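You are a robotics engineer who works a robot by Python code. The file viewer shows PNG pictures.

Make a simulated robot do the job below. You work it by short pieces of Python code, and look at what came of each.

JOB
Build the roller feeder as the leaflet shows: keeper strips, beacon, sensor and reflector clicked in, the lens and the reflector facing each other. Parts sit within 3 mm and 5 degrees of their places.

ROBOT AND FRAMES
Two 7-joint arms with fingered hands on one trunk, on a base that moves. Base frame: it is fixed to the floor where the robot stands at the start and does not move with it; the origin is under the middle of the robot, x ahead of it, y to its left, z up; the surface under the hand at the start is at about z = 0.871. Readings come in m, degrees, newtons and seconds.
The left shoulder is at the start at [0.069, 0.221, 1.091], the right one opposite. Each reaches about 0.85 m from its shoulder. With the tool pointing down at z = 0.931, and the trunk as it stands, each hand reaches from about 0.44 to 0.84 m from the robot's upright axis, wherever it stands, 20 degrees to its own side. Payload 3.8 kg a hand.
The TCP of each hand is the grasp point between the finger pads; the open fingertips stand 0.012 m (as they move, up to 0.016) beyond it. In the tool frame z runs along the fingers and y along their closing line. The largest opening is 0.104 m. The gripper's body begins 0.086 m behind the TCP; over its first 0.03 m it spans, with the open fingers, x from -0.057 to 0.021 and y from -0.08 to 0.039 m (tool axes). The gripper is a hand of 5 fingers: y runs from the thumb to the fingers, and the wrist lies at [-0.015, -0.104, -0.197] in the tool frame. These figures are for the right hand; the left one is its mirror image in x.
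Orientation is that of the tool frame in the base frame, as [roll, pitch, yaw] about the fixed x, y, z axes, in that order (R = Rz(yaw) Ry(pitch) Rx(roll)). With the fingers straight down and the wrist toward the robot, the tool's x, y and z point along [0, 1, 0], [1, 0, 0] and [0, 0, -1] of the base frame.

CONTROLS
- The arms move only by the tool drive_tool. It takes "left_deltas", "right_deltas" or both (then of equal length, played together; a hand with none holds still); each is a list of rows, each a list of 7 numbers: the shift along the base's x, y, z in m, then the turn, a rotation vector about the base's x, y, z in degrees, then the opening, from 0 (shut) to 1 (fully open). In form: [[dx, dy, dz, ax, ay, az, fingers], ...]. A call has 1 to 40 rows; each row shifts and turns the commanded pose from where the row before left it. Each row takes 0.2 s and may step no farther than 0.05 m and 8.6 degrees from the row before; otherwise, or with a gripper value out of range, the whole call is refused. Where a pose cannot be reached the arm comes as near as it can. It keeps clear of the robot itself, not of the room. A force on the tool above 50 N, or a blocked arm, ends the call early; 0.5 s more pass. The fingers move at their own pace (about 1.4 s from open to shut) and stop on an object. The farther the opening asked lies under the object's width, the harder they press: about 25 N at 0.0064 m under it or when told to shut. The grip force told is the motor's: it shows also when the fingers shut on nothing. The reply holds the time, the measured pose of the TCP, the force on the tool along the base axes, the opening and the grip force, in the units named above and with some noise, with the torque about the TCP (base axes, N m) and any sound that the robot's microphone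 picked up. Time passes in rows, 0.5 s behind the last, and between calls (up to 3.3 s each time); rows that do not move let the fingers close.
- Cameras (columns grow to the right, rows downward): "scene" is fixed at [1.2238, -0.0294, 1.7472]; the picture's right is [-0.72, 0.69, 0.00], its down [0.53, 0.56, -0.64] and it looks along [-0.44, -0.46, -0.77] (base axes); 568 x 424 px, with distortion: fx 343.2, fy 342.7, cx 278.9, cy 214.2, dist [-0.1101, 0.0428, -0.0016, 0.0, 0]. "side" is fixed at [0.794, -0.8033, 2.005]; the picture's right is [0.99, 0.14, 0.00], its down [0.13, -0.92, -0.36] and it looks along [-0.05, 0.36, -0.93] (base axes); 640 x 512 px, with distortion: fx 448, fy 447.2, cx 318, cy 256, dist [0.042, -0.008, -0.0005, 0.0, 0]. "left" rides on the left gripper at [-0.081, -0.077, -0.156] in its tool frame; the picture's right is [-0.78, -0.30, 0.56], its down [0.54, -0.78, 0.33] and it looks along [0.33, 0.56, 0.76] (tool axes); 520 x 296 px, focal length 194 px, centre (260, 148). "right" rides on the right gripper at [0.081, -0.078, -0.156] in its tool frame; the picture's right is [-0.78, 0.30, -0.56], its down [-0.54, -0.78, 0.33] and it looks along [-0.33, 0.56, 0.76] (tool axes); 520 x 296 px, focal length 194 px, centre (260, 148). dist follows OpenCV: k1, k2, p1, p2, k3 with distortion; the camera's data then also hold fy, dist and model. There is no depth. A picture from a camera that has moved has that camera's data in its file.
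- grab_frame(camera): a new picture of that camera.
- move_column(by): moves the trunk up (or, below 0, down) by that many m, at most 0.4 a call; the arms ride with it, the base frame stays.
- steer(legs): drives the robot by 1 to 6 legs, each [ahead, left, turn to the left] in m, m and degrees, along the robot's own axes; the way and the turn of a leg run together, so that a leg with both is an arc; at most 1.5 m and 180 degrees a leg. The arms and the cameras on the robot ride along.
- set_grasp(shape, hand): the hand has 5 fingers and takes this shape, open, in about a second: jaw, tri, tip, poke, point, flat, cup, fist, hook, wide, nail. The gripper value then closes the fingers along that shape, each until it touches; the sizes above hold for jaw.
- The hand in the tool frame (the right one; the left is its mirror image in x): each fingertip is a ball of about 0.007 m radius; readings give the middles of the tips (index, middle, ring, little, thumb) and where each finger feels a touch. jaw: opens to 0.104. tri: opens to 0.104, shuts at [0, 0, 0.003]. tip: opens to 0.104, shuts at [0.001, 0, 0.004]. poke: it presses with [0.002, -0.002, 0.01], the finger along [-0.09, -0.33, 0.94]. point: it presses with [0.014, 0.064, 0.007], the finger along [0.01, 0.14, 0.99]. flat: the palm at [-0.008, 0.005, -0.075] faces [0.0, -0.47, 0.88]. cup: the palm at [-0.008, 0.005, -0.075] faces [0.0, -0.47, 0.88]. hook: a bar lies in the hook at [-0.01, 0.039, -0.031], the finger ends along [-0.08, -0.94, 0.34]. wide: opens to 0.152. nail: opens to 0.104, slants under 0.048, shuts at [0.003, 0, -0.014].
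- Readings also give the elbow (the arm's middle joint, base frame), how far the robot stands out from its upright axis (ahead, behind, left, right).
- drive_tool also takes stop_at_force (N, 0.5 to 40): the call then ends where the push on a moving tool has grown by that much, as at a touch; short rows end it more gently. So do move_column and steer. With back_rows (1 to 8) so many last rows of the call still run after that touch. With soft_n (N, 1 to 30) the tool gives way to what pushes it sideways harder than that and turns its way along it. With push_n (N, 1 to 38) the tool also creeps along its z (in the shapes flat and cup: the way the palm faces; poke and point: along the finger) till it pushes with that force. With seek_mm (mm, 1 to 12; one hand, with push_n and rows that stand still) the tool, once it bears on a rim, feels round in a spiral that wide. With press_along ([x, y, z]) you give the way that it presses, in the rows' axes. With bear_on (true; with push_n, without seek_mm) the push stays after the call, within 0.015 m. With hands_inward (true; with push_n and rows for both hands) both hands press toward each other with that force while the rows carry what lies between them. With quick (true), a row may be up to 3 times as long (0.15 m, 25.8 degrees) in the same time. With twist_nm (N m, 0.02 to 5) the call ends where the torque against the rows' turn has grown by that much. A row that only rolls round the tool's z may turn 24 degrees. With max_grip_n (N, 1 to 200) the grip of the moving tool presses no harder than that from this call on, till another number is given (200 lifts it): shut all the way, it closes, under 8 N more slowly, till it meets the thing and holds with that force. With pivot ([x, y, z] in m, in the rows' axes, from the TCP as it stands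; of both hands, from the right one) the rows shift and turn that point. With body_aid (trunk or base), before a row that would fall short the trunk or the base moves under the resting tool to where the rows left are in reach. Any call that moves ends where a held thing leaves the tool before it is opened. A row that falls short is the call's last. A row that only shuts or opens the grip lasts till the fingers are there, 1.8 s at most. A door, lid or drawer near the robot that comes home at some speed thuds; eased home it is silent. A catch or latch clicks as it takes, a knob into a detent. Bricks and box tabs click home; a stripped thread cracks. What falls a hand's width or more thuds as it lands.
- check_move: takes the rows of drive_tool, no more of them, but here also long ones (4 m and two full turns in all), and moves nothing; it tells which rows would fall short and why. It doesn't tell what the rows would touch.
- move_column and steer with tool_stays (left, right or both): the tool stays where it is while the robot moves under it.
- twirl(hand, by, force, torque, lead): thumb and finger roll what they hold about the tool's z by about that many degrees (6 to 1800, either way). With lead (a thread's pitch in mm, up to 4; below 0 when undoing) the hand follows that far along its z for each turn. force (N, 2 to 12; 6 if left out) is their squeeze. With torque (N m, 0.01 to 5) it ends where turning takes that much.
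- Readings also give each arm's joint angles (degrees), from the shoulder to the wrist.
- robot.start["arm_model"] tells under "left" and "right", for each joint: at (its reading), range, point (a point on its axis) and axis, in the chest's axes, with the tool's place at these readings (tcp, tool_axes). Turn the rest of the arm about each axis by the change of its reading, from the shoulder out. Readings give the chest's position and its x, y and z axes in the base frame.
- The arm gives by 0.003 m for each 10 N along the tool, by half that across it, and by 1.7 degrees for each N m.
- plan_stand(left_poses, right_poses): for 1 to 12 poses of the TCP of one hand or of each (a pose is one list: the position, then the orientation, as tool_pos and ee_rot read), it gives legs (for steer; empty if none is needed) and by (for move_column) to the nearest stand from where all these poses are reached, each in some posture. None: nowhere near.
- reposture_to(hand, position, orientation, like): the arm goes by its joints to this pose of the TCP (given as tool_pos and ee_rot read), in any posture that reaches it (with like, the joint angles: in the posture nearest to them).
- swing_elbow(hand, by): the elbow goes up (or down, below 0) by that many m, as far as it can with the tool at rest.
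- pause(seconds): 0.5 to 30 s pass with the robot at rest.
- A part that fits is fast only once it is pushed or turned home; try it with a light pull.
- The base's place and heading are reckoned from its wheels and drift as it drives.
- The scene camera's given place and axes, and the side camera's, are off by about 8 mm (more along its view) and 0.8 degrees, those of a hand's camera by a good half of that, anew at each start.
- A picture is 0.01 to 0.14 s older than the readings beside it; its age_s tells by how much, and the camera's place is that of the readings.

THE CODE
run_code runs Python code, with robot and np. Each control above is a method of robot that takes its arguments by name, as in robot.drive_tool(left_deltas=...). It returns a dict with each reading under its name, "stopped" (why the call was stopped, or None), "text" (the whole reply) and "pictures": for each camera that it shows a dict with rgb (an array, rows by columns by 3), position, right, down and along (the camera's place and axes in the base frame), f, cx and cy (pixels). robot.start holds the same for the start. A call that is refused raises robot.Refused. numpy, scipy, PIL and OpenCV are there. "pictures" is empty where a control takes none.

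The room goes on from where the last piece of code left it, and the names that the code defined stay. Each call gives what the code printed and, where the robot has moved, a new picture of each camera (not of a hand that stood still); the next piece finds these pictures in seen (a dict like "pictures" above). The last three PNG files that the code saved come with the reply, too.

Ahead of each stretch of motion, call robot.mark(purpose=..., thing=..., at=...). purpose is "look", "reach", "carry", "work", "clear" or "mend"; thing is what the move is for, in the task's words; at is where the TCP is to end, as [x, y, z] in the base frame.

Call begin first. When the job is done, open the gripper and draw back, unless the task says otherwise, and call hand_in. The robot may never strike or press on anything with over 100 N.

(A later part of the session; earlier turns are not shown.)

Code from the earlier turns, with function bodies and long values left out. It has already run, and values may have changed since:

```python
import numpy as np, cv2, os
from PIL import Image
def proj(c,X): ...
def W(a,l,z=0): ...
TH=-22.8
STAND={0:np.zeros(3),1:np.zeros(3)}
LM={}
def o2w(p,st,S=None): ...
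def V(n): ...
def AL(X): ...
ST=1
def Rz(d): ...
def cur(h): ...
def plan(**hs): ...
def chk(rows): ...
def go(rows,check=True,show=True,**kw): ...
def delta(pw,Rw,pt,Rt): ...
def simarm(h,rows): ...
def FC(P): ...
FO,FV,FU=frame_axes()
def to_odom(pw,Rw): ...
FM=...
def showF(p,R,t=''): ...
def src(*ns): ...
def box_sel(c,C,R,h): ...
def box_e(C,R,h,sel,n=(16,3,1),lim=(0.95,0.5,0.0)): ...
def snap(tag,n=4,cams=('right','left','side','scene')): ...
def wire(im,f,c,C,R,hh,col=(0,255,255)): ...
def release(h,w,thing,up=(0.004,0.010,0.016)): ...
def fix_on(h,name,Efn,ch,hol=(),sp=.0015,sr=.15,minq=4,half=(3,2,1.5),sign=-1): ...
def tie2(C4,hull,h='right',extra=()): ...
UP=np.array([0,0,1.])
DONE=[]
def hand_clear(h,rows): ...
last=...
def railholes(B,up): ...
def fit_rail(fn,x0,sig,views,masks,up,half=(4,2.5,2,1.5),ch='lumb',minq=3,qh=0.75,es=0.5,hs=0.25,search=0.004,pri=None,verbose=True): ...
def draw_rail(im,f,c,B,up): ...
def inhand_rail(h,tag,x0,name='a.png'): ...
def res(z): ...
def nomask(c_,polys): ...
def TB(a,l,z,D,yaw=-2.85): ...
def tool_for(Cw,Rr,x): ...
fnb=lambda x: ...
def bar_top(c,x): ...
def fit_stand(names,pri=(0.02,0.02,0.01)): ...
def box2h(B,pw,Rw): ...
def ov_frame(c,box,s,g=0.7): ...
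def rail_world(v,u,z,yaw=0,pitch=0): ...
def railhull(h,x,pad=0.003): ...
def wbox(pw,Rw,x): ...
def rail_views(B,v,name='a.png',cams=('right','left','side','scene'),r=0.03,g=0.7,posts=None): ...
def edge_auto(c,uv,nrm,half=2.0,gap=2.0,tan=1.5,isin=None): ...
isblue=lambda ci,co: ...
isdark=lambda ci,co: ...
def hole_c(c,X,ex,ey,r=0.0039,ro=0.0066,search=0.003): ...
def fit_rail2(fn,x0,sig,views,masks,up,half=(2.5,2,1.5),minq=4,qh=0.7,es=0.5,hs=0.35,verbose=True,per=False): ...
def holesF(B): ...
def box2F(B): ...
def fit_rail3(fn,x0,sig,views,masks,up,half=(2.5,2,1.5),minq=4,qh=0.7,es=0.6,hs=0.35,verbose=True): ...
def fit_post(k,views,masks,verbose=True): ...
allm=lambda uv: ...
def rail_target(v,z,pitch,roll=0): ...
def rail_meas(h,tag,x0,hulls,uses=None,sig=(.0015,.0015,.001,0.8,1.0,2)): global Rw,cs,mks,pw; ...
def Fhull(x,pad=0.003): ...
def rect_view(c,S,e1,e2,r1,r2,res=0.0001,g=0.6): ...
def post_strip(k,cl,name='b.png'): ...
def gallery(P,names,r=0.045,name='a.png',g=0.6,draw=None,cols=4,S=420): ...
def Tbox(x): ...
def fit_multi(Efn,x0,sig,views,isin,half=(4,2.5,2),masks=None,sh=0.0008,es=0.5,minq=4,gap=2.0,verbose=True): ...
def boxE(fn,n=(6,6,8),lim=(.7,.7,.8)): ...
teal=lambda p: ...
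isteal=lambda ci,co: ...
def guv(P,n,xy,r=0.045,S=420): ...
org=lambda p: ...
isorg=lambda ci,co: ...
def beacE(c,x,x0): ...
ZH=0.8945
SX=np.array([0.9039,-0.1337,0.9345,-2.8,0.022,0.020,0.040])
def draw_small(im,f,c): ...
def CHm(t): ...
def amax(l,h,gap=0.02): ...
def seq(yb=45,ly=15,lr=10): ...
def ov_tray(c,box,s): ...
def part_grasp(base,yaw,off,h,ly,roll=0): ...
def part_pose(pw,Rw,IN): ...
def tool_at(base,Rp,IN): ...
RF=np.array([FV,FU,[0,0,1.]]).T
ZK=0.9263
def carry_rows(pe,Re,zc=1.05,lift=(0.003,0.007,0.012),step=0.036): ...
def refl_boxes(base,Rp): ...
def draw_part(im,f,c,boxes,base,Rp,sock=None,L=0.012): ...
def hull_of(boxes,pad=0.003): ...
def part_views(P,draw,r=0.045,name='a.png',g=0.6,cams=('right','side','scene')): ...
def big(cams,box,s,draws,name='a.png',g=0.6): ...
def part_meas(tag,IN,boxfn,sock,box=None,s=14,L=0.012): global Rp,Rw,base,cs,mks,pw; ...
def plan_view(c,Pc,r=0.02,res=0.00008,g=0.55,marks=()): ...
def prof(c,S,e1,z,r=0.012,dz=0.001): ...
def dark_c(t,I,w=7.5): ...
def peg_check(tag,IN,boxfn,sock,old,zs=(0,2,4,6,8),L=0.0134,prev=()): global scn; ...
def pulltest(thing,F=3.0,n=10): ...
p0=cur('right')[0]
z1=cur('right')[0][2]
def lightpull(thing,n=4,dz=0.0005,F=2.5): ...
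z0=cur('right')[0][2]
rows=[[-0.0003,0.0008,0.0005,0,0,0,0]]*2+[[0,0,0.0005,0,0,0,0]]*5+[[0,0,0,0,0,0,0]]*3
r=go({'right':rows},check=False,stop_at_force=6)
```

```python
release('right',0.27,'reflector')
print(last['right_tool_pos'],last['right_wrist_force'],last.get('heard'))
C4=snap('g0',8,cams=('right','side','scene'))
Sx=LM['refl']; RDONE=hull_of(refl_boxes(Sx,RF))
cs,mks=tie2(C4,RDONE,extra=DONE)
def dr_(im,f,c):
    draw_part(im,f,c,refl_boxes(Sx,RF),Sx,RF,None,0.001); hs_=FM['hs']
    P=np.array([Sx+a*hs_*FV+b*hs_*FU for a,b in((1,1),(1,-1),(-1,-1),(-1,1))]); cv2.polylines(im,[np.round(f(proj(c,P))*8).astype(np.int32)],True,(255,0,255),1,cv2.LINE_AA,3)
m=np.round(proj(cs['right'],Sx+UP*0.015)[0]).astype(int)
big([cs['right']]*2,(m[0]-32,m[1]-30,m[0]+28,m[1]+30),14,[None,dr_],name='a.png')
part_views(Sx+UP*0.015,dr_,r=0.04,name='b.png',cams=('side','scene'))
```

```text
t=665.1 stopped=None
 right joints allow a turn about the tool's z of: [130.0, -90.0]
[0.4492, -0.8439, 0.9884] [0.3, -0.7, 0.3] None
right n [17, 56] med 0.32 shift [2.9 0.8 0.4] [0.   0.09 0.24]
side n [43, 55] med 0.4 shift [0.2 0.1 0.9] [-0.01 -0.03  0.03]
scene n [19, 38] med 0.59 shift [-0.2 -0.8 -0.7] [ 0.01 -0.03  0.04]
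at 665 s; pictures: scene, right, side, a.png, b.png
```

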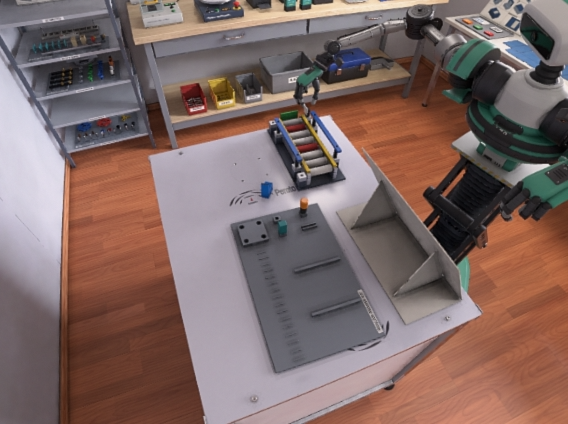

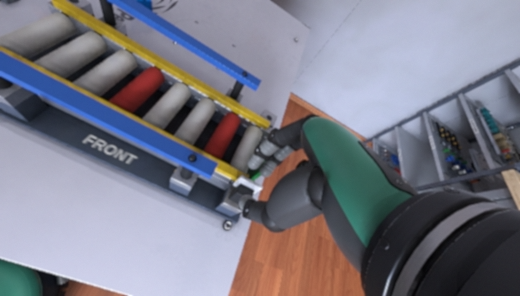

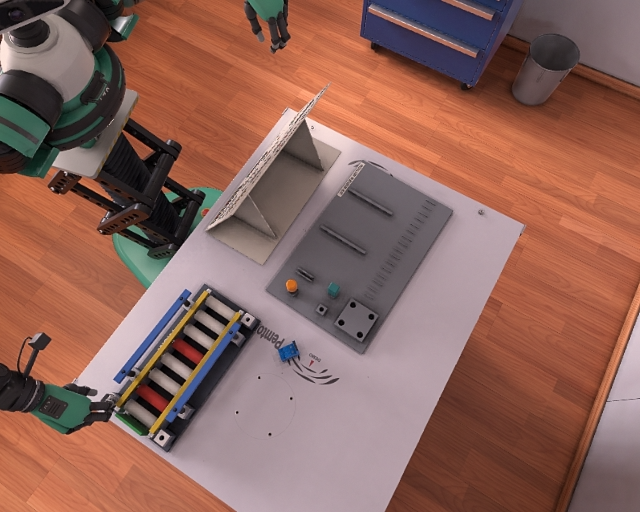

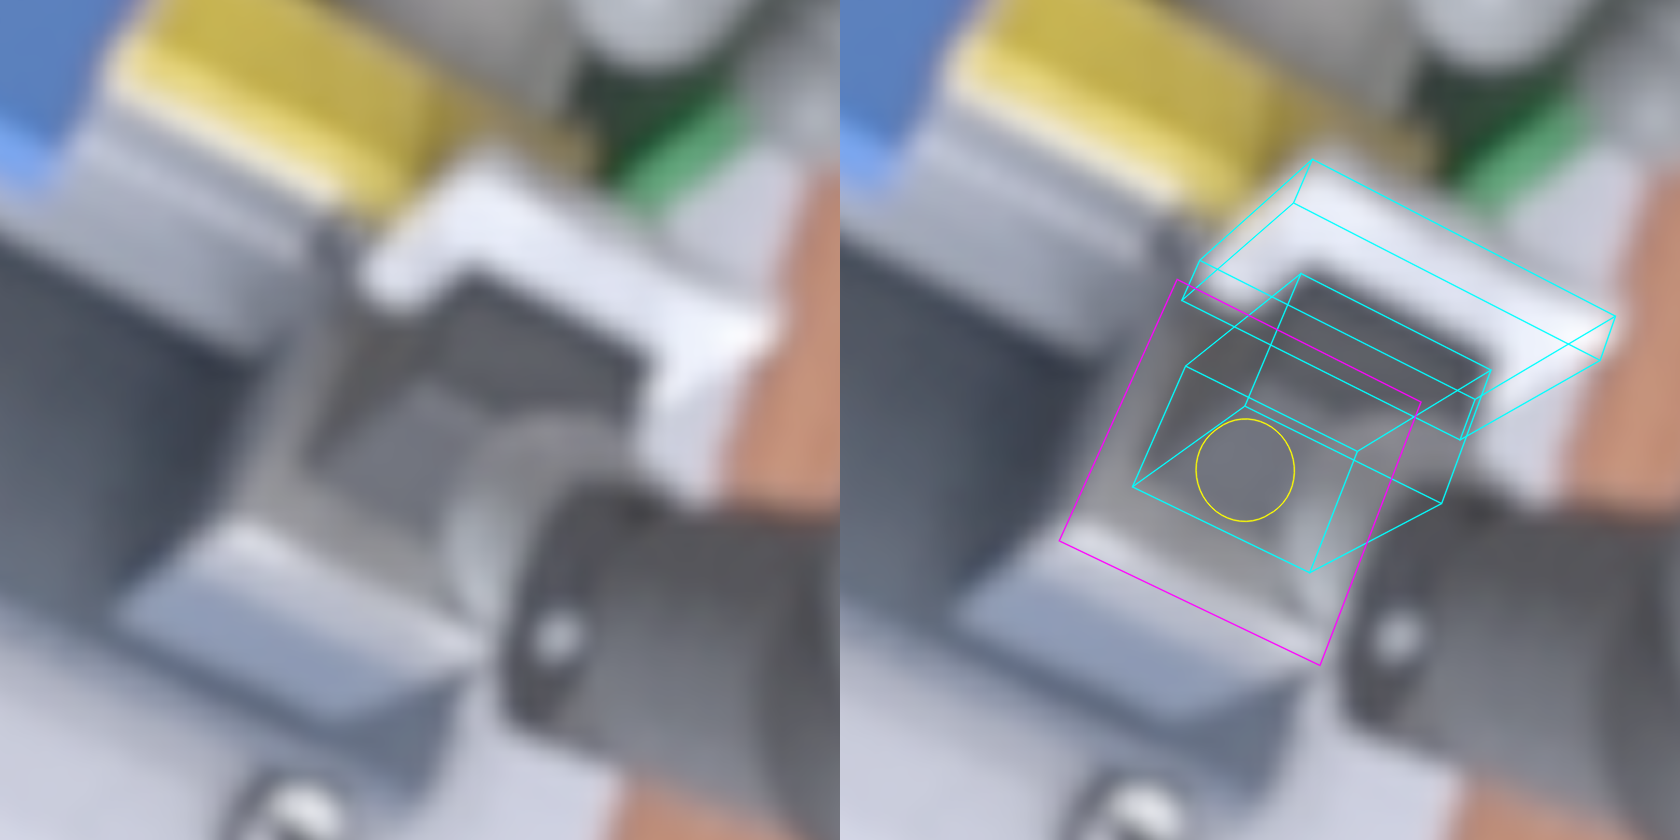

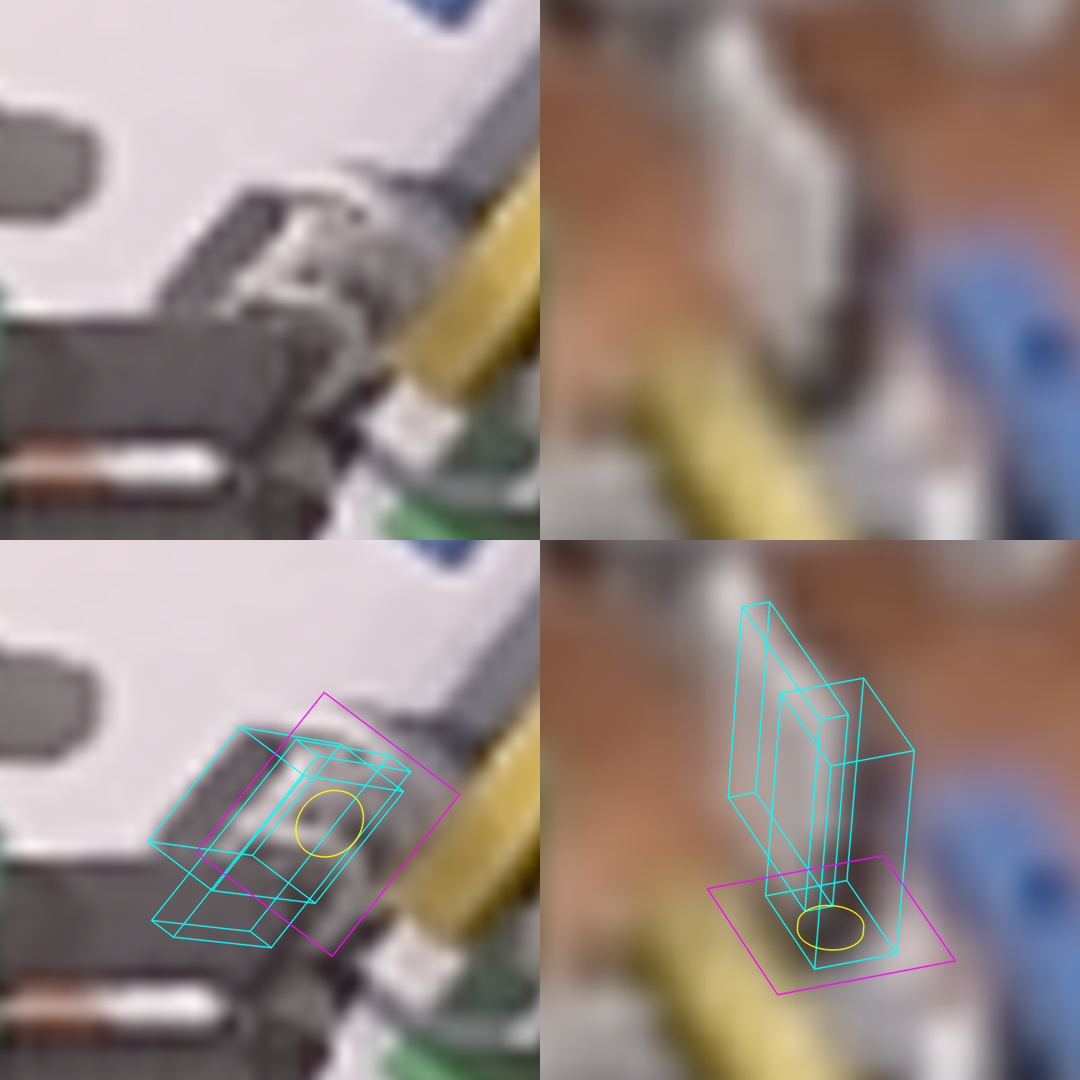

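```python
DONE=list(DONE)+RDONE
SBASE=W(SX[0],SX[1],ZH)
for ly in (10,15):
    pt,Rt=part_grasp(SBASE,-2.8,-0.0005,0.031,ly); pe,Re=to_odom(pt+[0,0,0.036],Rt)
    p0=cur('right')[0]
    rows=plan(right=dict(pts=[np.r_[p0[:2],1.06],np.r_[pe[:2],1.06],pe],R1=Re,w=0.38,rspan=(0.1,0.8),rad=0.07)); simarm('right',rows['right']); hand_clear('right',rows['right']); print(ly,len(rows['right']),chk(rows))
print(AL(o2w(p0+np.cumsum(rows['right'][:,:3],0),ST)).round(3))
gallery(SBASE+UP*0.02,['Rf1','Rf3','R64','side'],r=0.035,draw=None,name='a.png')
gallery(SBASE+UP*0.02,['Rf1','Rf3','R64','side'],r=0.035,draw=draw_small,name='b.png')
```

```text
sim right elbow end [ 0.497 -0.313  1.165] min z 1.165 leaflet dist elbow 0.219 forearm 0.084 q [ 77.  21. -63.  39.  50. -55.  39.]
 hand-leaflet [0.43, 0.43, 0.41, 0.37, 0.33, 0.3, 0.26, 0.23, 0.2, 0.17, 0.15, 0.14, 0.14, 0.14, 0.15, 0.17, 0.15, 0.15, 0.14]
19 rows: every row is in reach
10 19 True
 sim right elbow end [ 0.496 -0.328  1.161] min z 1.161 leaflet dist elbow 0.23 forearm 0.095 q [ 76.  24. -63.  42.  55. -52.  40.]
 hand-leaflet [0.43, 0.43, 0.41, 0.37, 0.34, 0.3, 0.27, 0.23, 0.2, 0.18, 0.16, 0.15, 0.14, 0.14, 0.15, 0.17, 0.15, 0.15, 0.15]
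19 rows: every row is in reach
15 19 True
[[ 0.609 -0.625  1.   ]
 [ 0.609 -0.624  1.028]
 [ 0.624 -0.6    1.055]
 [ 0.645 -0.565  1.06 ]
 [ 0.666 -0.53   1.06 ]
 [ 0.687 -0.494  1.06 ]
 [ 0.709 -0.459  1.06 ]
 [ 0.73  -0.424  1.06 ]
 [ 0.751 -0.389  1.06 ]
 [ 0.772 -0.354  1.06 ]
 [ 0.793 -0.319  1.06 ]
 [ 0.815 -0.283  1.06 ]
 [ 0.836 -0.248  1.06 ]
 [ 0.857 -0.213  1.06 ]
 [ 0.878 -0.178  1.059]
 [ 0.897 -0.146  1.042]
 [ 0.904 -0.135  1.004]
 [ 0.904 -0.135  0.976]
 [ 0.904 -0.135  0.965]]
at 665 s; pictures: scene, side, a.png, b.png
```

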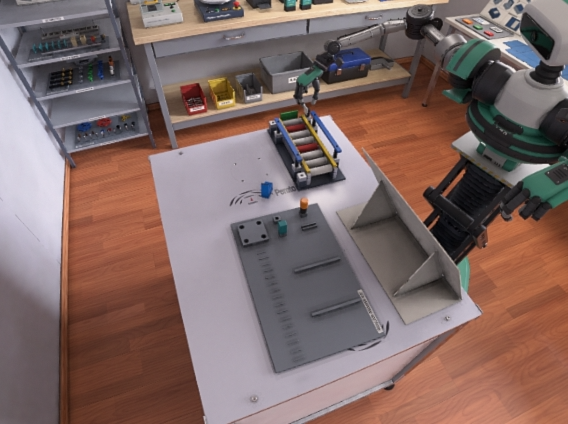

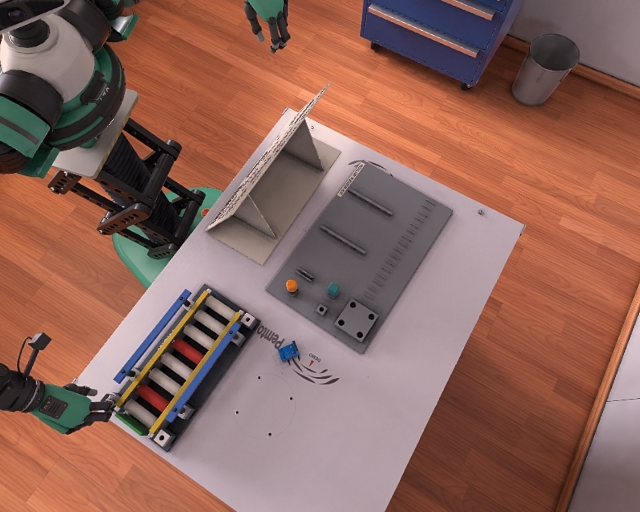

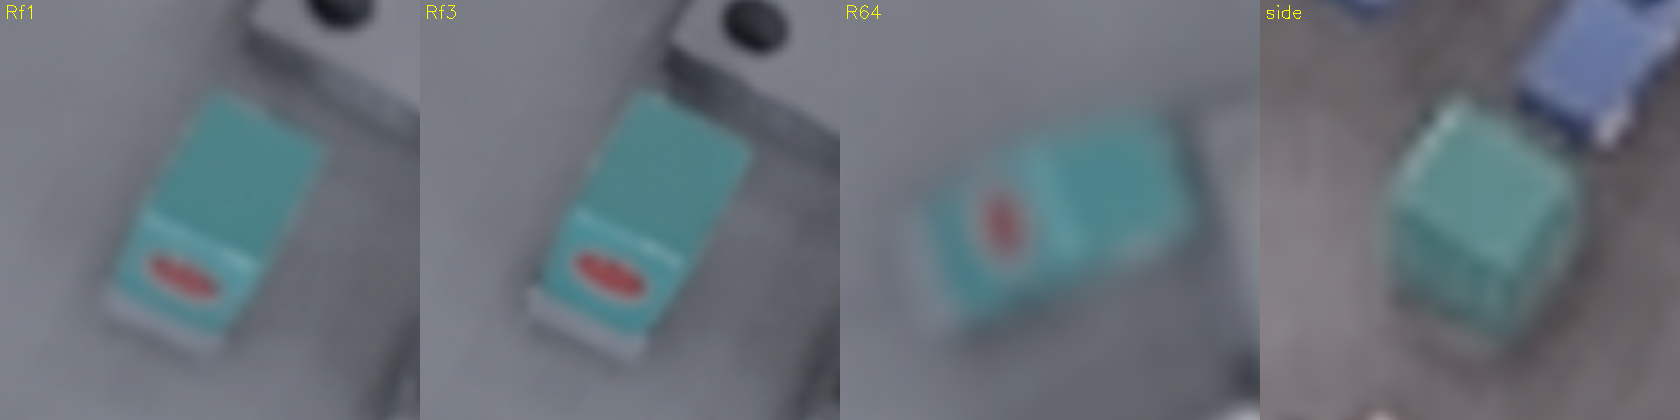

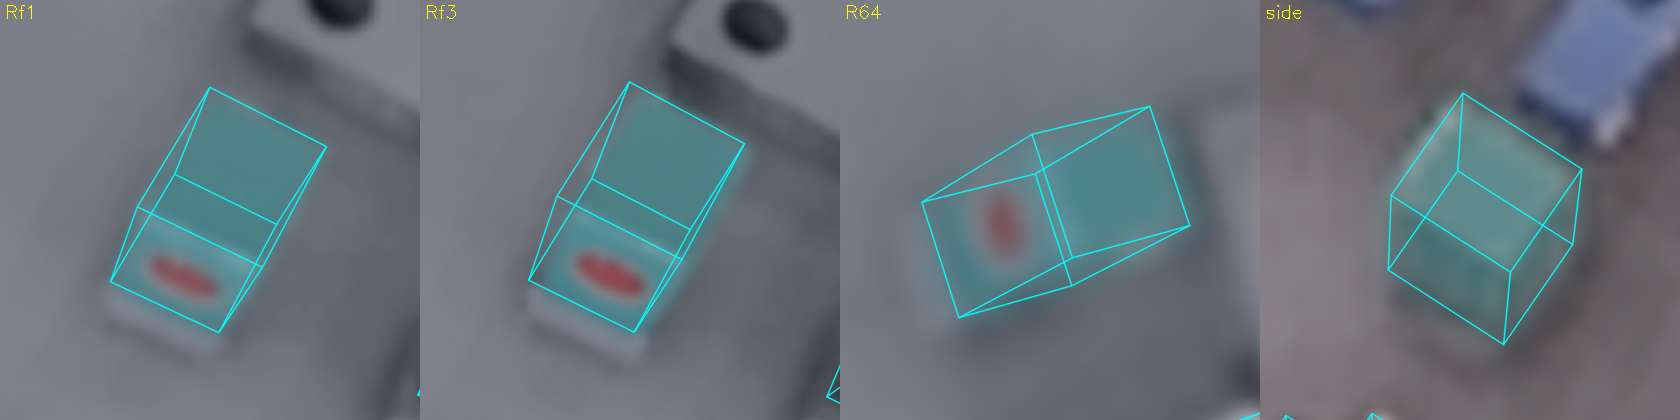

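```python
pt,Rt=part_grasp(SBASE,-2.8,0.0,0.031,15); pe,Re=to_odom(pt+[0,0,0.036],Rt)
rows=plan(right=dict(pts=[np.r_[p0[:2],1.06],np.r_[pe[:2],1.06],pe],R1=Re,w=0.38,rspan=(0.1,0.8),rad=0.07))
robot.mark(purpose="reach",thing="sensor",at=to_odom(pt,Rt)[0].tolist())
r=go(rows)
C4=snap('g1',8); print(last['right_fingertips'])
sc_g1=C4['scene']; sd_g1=C4['side']
cc,pw,Rw=fix_on('right','Rg1',lambda c:box_e(*Tbox(SX),box_sel(c,*Tbox(SX)),n=(6,6,4),lim=(.7,.7,.7)),'teal',hol=(),sp=0.002,sr=0.1,half=(4,2.5,2),minq=3)
m=np.round(proj(cc,SBASE+UP*0.02)[0]).astype(int)
big([V('Rg1'),cc],(m[0]-40,m[1]-40,m[0]+40,m[1]+40),10,[None,draw_small],name='a.png')
print(AL(pt))
```

```text
19 rows: every row is in reach
t=669.4 stopped=None
 right: p=[0.8585, -0.4418, 0.9641] rot=[-179.9, -15.2, 73.0] F=[0.1, 0.2, -1.0] T=[-0.01, -0.02, 0.01] w=0.0397 g=0.1 q=[76.7, 24.0, -64.1, 41.0, 56.2, -51.6, 39.5] el=[0.414, -0.5289, 1.1608]
 right joints allow a turn about the tool's z of: [30.0, -30.0]
  table right [ 0.9058 -0.1342  0.9641 -2.6508]
[[0.0086, 0.0268, 0.0038], [-0.0073, 0.0273, 0.0036], [-0.0251, -0.0067, -0.0541], [-0.036, -0.0081, -0.0611], [-0.0002, -0.0266, 0.0027]]
n 20 med 0.28 shift [ 2.4  2.1 -0.9] [ 0.01 -0.03  0.01]
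vis a,l,z [ 0.907  -0.1321  0.9623] yaw -2.68 lean a,l [ 0.83 14.91]
   read [ 0.9058 -0.1342  0.9641 -2.6508]
[ 0.9049 -0.1347  0.929 ]
at 669 s; pictures: scene, right, side, a.png
```

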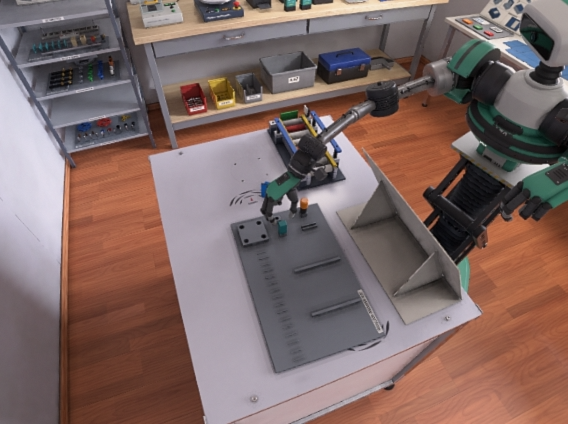

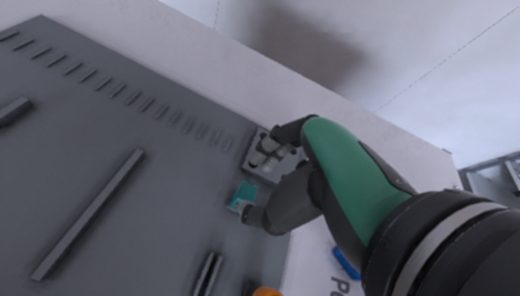

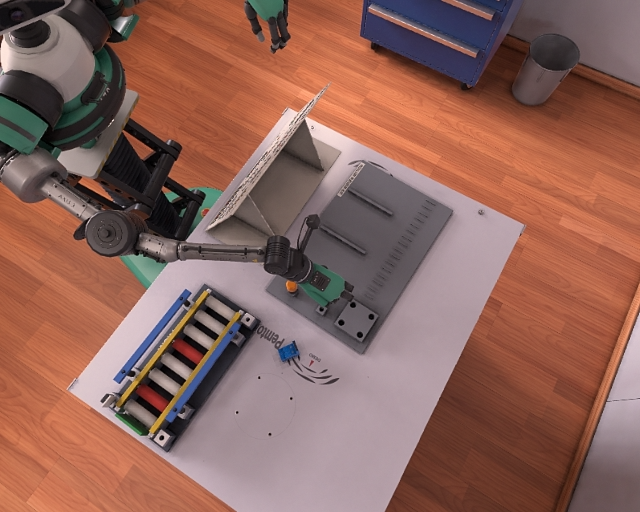

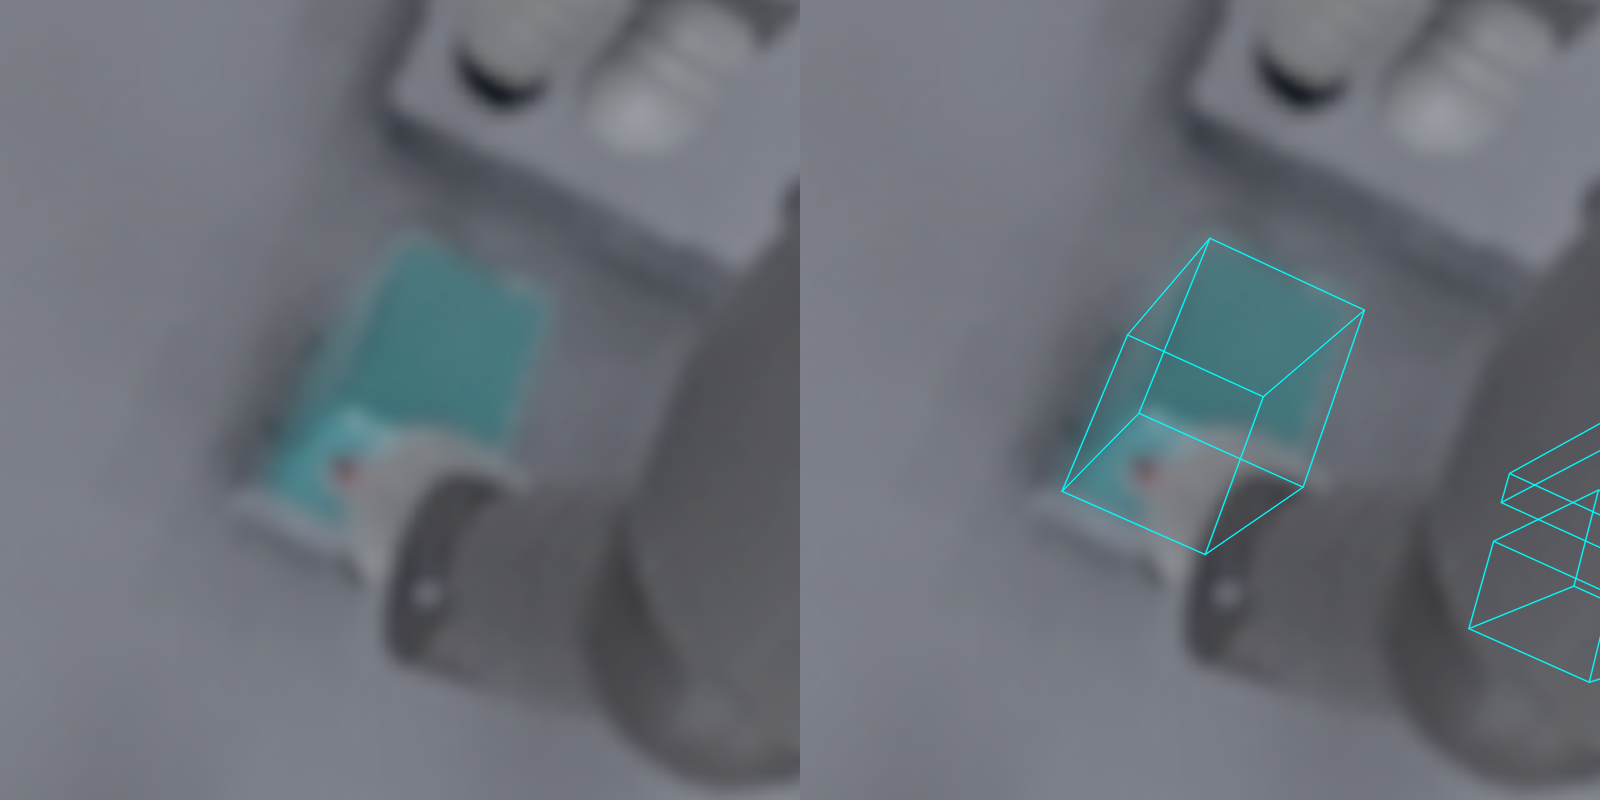

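```python
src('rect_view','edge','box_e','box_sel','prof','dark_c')
Rs=Rz(TH-2.8); TOP=W(SX[0],SX[1],SX[2])
ims=[]
for n in('Rf1','Rf3','Rg1'):
    c=V(n) if n!='Rg1' else cc
    im=np.ascontiguousarray(rect_view(c,TOP,-Rs[:,1],Rs[:,0],(-0.02,0.02),(-0.02,0.02),0.00008,0.7))
    N=im.shape[0]
    for t in range(-16,17,2):
        x=int(N/2+t/1000/0.00008); cv2.line(im,(x,0),(x,12 if t%10 else 24),(255,255,0),1); cv2.line(im,(0,x),(12 if t%10 else 24,x),(255,255,0),1)
    cv2.rectangle(im,(int(N/2-10/0.08),int(N/2-11/0.08)),(int(N/2+10/0.08),int(N/2+11/0.08)),(255,0,255),1)
    ims.append(im)
Image.fromarray(np.hstack(ims)).save('a.png')
```

```text
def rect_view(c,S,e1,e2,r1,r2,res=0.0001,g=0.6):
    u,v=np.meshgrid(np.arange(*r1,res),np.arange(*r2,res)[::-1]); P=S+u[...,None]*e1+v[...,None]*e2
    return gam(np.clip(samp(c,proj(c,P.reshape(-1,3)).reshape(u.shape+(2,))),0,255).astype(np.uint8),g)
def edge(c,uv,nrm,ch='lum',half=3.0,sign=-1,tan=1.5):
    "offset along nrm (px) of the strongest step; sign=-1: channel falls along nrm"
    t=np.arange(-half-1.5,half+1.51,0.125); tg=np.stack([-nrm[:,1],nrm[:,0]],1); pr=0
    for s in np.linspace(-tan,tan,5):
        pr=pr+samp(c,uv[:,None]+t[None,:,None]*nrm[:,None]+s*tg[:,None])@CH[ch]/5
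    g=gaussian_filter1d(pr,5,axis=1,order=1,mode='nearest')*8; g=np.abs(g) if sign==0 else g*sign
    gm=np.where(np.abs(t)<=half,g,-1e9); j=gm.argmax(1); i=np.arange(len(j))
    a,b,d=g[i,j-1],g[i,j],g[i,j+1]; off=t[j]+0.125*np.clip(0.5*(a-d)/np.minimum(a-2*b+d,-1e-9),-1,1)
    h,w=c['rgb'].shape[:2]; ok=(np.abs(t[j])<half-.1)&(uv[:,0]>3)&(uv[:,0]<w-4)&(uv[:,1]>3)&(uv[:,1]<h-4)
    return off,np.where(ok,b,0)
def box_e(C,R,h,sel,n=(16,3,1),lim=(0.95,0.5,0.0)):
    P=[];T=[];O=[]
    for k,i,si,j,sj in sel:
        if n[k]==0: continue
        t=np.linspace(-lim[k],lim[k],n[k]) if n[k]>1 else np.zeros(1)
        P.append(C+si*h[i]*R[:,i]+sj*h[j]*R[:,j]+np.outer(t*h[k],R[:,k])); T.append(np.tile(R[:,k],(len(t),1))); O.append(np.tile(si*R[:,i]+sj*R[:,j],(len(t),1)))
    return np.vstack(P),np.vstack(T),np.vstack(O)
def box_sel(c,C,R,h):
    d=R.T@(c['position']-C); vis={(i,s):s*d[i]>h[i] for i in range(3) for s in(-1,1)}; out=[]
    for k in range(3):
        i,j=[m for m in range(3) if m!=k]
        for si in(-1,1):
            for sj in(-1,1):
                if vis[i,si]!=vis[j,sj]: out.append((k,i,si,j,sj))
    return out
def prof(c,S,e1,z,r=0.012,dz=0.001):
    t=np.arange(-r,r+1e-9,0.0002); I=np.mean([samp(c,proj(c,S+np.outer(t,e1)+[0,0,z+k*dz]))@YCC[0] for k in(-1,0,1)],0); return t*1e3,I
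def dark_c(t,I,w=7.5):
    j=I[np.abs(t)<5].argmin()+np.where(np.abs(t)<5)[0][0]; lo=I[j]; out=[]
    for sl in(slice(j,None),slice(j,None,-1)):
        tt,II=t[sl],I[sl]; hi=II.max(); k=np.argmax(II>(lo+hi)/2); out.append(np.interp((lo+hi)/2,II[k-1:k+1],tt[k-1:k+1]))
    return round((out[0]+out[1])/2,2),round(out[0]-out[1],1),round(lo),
at 669 s; pictures: a.png
```

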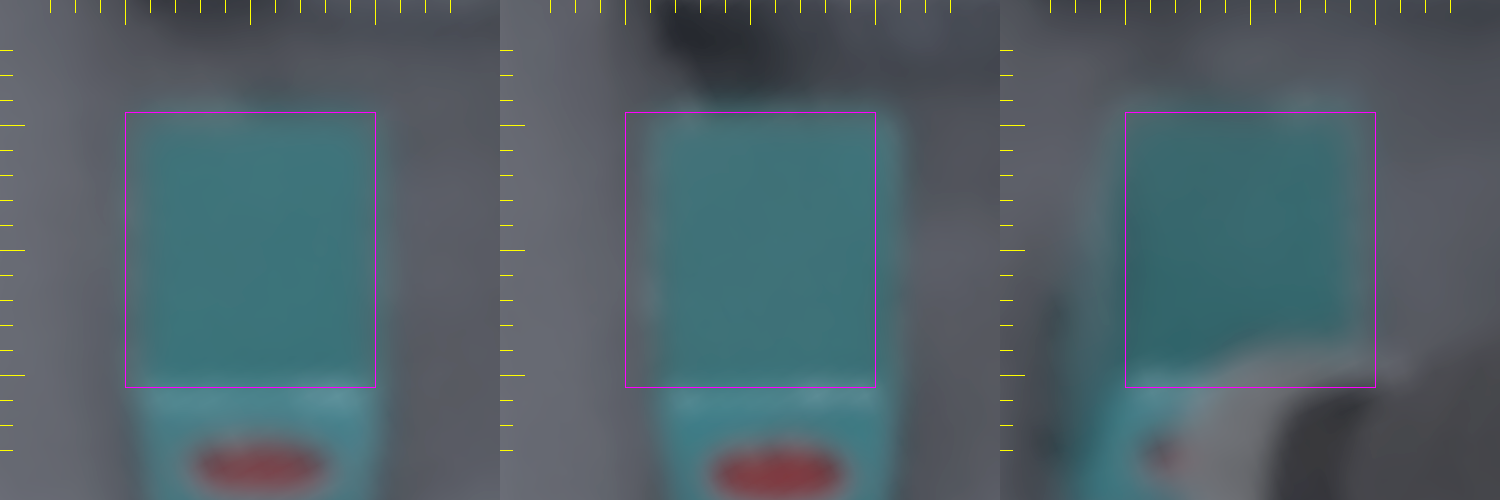

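```python
dp,dr=delta(pw,Rw,pt+Rs@[0.0003,0.0005,0],Rt); print(dp,dr)
fz=[0.2,0.32,0.28,0.14,0.06]; fx=[0.5,0.5,0,0,0]
r=go({'right':[[dp[0]*a,dp[1]*a,dp[2]*b,*(dr*a),0.34] for a,b in zip(fx,fz)]},check=False,stop_at_force=3)
if r['stopped'] is None:
    snap('g2',6,cams=('right',))
    cc2,pw2,Rw2=fix_on('right','Rg2',lambda c:box_e(*Tbox(SX),box_sel(c,*Tbox(SX)),n=(6,6,4),lim=(.7,.7,.7)),'teal',hol=(),sp=0.002,sr=0.1,half=(4,2.5,2),minq=3)
    m=np.round(proj(cc2,SBASE+UP*0.02)[0]).astype(int)
    def dtips(im,f,c):
        wire(im,f,c,*Tbox(SX))
        for t in [last['right_fingertips'][i] for i in (0,1,4)]:
            P=pw2+Rw2@t; d=(P-c['position'])@c['along']; q=f(proj(c,P))[0]; cv2.circle(im,(int(q[0]),int(q[1])),int(0.007*c['f']/d*10),(255,255,0),1)
    big([V('Rg2'),cc2],(m[0]-40,m[1]-40,m[0]+40,m[1]+40),10,[None,dtips],name='a.png')
    print([(Rs.T@(pw2+Rw2@last['right_fingertips'][i]-SBASE)*1e3).round(1) for i in (0,1,4)])
```

```text
[-0.0023 -0.0016 -0.0333] [-0.0621  0.1579 -0.1203]
t=671.3 stopped=None
 right: p=[0.8559, -0.4443, 0.9315] rot=[-179.9, -15.2, 72.8] F=[0.3, 0.5, -0.7] T=[0.02, 0.01, -0.02] w=0.0359 g=0.0 q=[74.0, 23.2, -63.9, 39.1, 55.6, -48.2, 38.9] el=[0.4131, -0.5233, 1.1488]
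 right joints allow a turn about the tool's z of: [30.0, -20.0]
  table right [ 0.9039 -0.1372  0.9315 -2.8508]
n 22 med 0.46 shift [0.1 1.6 1.7] [ 0.02 -0.03  0.  ]
vis a,l,z [ 0.9031 -0.1347  0.9339] yaw -2.71 lean a,l [ 0.83 14.94]
   read [ 0.9039 -0.1372  0.9315 -2.8508]
[array([24.3,  8. , 36.9]), array([24.8, -6.9, 33.2]), array([-26.2,   0.1,  37.5])]
at 671 s; pictures: scene, right, side, a.png
```

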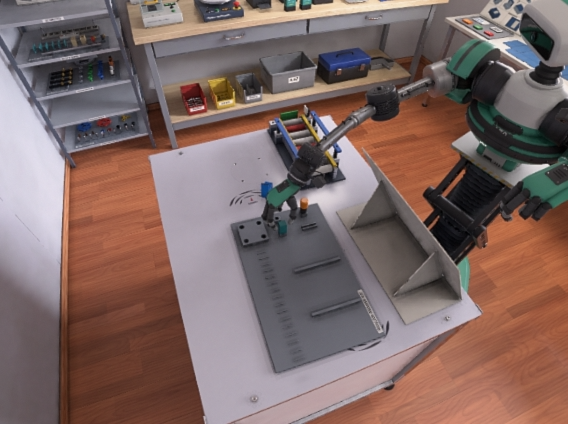

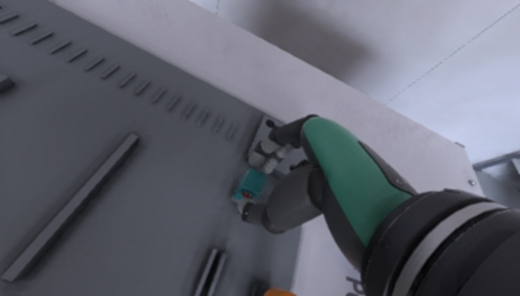

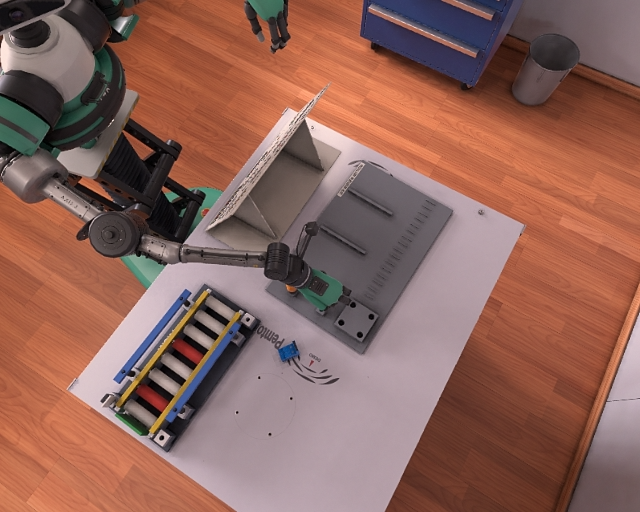

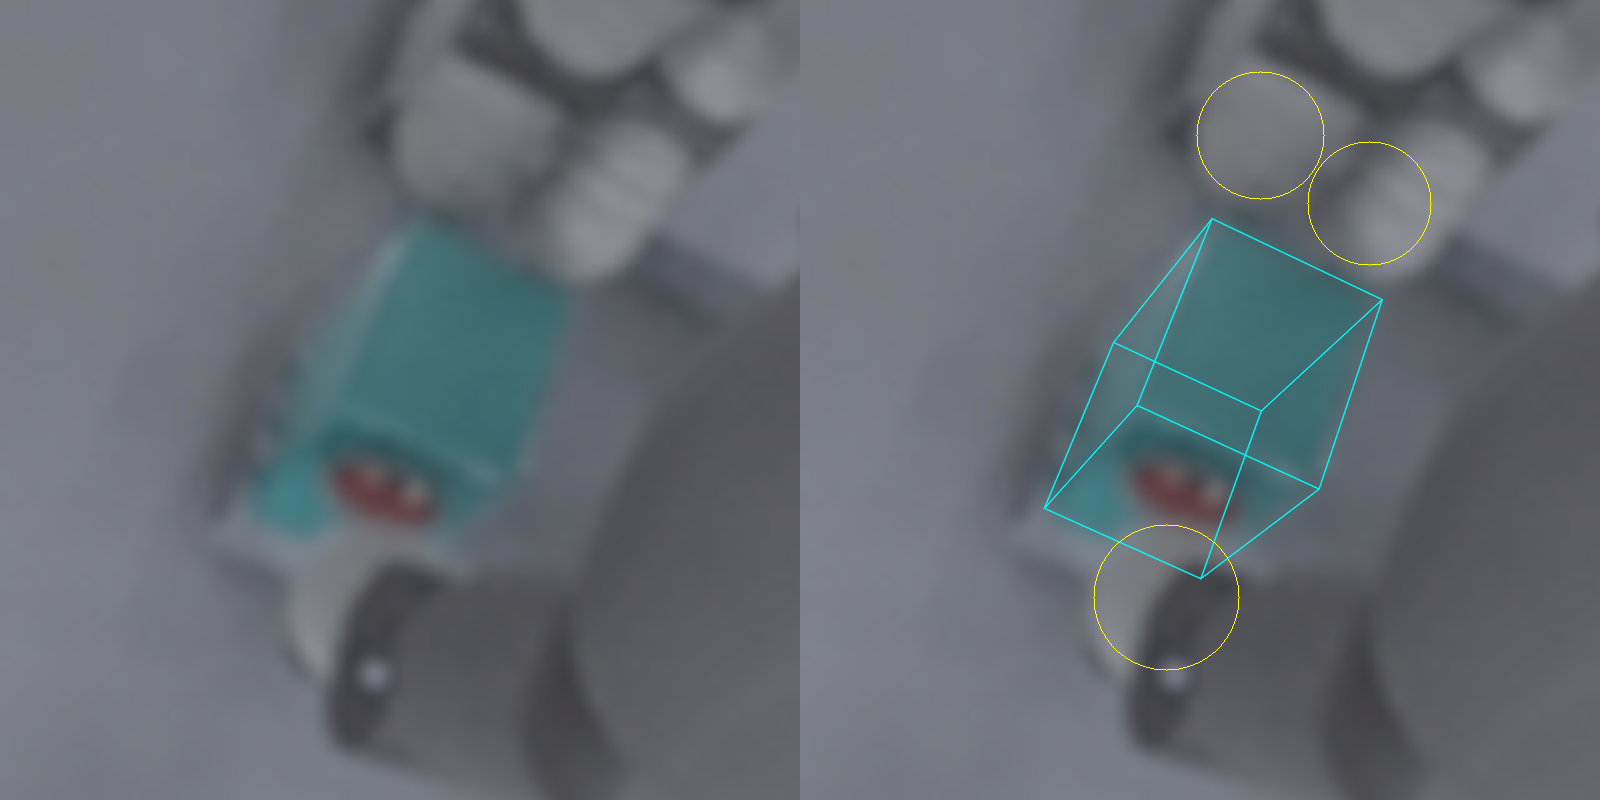

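```python
Q=Rz(-np.degrees(STAND[ST][2])); s=Q@Rs@[0,0.0004,0]
r=go({'right':[[s[0],s[1],-0.003,0,0,0,0.3],[0,0,0,0,0,0,0],[0]*7]},check=False,max_grip_n=10); C4=snap('g3',8); print(last['right_fingertips'])
cc3,pw3,Rw3=fix_on('right','Rg3',lambda c:box_e(*Tbox(SX),box_sel(c,*Tbox(SX)),n=(6,6,4),lim=(.7,.7,.7)),'teal',hol=(),sp=0.0015,sr=0.1,half=(3,2.5,2),minq=3)
m=np.round(proj(cc3,SBASE+UP*0.02)[0]).astype(int)
big([V('Rg3'),cc3],(m[0]-40,m[1]-40,m[0]+40,m[1]+40),10,[None,lambda im,f,c:wire(im,f,c,*Tbox(SX))],name='a.png')
print([(Rs.T@(pw3+Rw3@last['right_fingertips'][i]-SBASE)*1e3).round(1) for i in (0,1,4)])
```

```text
t=673.2 stopped=None
 right: p=[0.8572, -0.4435, 0.9281] rot=[-179.9, -15.2, 72.9] F=[0.5, 0.3, 0.4] T=[-0.02, 0.02, 0.0] w=0.0202 g=10.1 q=[73.8, 22.8, -63.8, 38.4, 55.6, -47.7, 38.7] el=[0.4134, -0.521, 1.1457]
 left_mean force: [0.2, 0.02, -0.26]
 right_mean force: [0.17, -0.05, 0.28]
 right_touch: [[0.0084, 0.0108, 0.0039], [-0.0092, 0.0107, 0.0039], None, None, [-0.0005, -0.0129, 0.0026]]
 right joints allow a turn about the tool's z of: [30.0, -20.0]
  table right [ 0.905  -0.1361  0.9281 -2.7508]
[[0.0083, 0.016, 0.0046], [-0.0094, 0.0162, 0.0046], [-0.0252, -0.0068, -0.0604], [-0.037, -0.0074, -0.0673], [0.0002, -0.0191, 0.0022]]
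n 19 med 0.66 shift [2.2 0.9 1.8] [ 0.01 -0.05  0.  ]
vis a,l,z [ 0.9044 -0.134   0.9306] yaw -2.66 lean a,l [ 0.88 15.04]
   read [ 0.905  -0.1361  0.9281 -2.7508]
[array([16.5,  9. , 33.9]), array([16.8, -8.1, 29.3]), array([-18.5,   0.4,  34. ])]
at 673 s; pictures: scene, right, side, a.png
```

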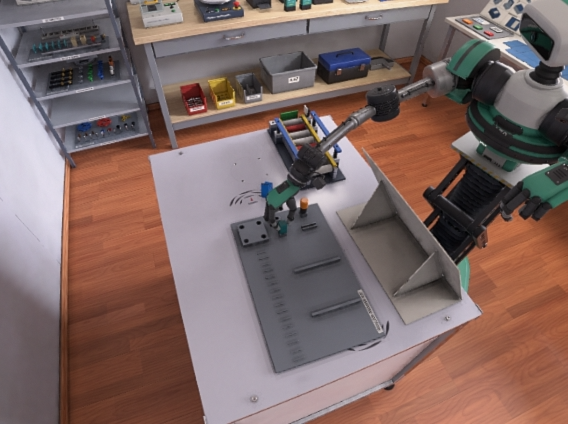

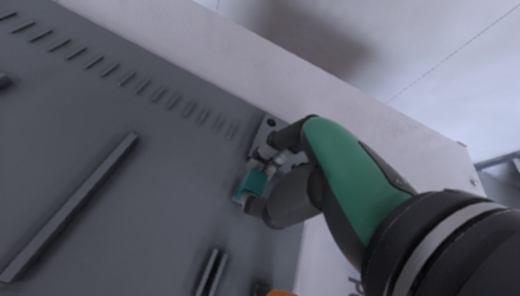

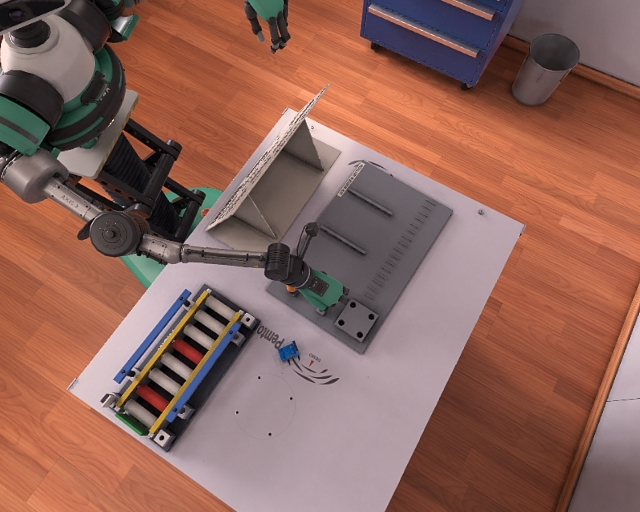

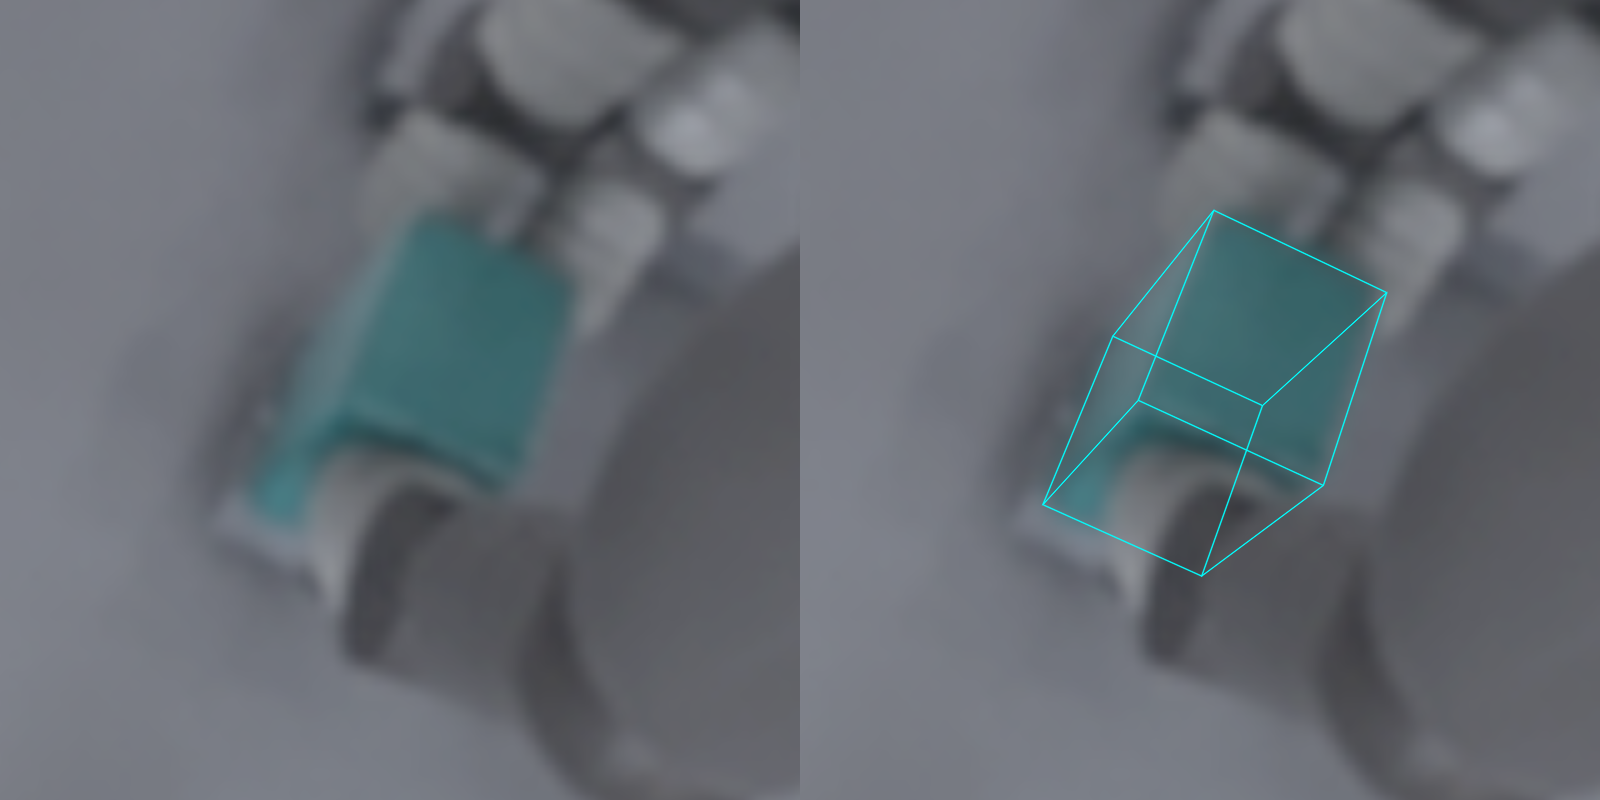

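```python
for H_ in DONE:
    F_=np.array([FC(p) for p in H_]); print((F_.min(0)*1e3).round(0),(F_.max(0)*1e3).round(0))
ray=(SBASE+UP*0.03-cc3['position']); ray/=-ray[2]
pw=pw3+ray*0.0014; Rw=Rw3
SIN=(Rw.T@(SBASE-pw),Rw.T@Rs); print(SIN[0]*1e3)
def sens_boxes(base,Rp): return [(base+Rp@[0,0,0.020],Rp,np.array([.0115,.010,.020]))]
ptw,Rtw=tool_at(np.r_[LM['sens'][:2],ZK+0.022],RF,SIN); pe,Re=to_odom(ptw,Rtw); showF(ptw,Rtw)
rows=carry_rows(pe,Re); p0=cur('right')[0]; print(AL(o2w(p0+np.cumsum(rows[:,:3],0),ST)).round(3)); simarm('right',rows); hand_clear('right',rows); print(chk({'right':rows}))
gallery(LM['sens'],[sc_g1,sd_g1,'Rg0'],r=0.03,name='a.png',cols=3,S=500,draw=lambda im,f,c:draw_part(im,f,c,[],LM['sens'],RF,'sens',0.0001))
```

```text
[ -38. -176.  877.] [  38. -168.  948.]
[ 65. -99. 926.] [ 83. -81. 981.]
[ 65. 101. 926.] [ 83. 119. 981.]
[-83. -99. 926.] [-65. -81. 981.]
[-83. 101. 926.] [-65. 119. 981.]
[  64. -118.  964.] [ 85. 136. 978.]
[ -83. -118.  964.] [-63. 136. 978.]
[ -83. -170.  923.] [ -65. -146.  962.]
[ -71. -175.  937.] [ -61. -141.  973.]
[-8.5804 -1.2795 33.6534]
 v,u,z-top [  75.2 -158.6   54.8] yaw 0.14 lean v,u [ 0.14 15.06]
[[ 0.905 -0.136  0.931]
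 [ 0.905 -0.136  0.938]
 [ 0.905 -0.136  0.95 ]
 [ 0.905 -0.136  0.96 ]
 [ 0.905 -0.136  0.984]
 [ 0.903 -0.141  1.02 ]
 [ 0.896 -0.164  1.044]
 [ 0.886 -0.198  1.05 ]
 [ 0.876 -0.232  1.05 ]
 [ 0.866 -0.266  1.05 ]
 [ 0.855 -0.301  1.05 ]
 [ 0.845 -0.335  1.05 ]
 [ 0.835 -0.369  1.05 ]
 [ 0.824 -0.403  1.05 ]
 [ 0.814 -0.438  1.05 ]
 [ 0.804 -0.472  1.05 ]
 [ 0.793 -0.506  1.05 ]
 [ 0.783 -0.54   1.05 ]
 [ 0.773 -0.575  1.05 ]
 [ 0.762 -0.608  1.044]
 [ 0.756 -0.629  1.017]
 [ 0.756 -0.629  0.993]
 [ 0.756 -0.629  0.983]]
 sim right elbow end [ 0.348 -0.562  1.197] min z 1.15 leaflet dist elbow 0.22 forearm 0.091 q [ 53.  80. -50.  49. 113. -55. -21.]
 hand-leaflet [0.15, 0.15, 0.15, 0.15, 0.15, 0.16, 0.17, 0.16, 0.17, 0.17, 0.18, 0.19, 0.21, 0.24, 0.26, 0.29, 0.32, 0.35, 0.38, 0.42, 0.43, 0.43, 0.43]
23 rows: every row is in reach
True
at 673 s; pictures: scene, side, a.png
```

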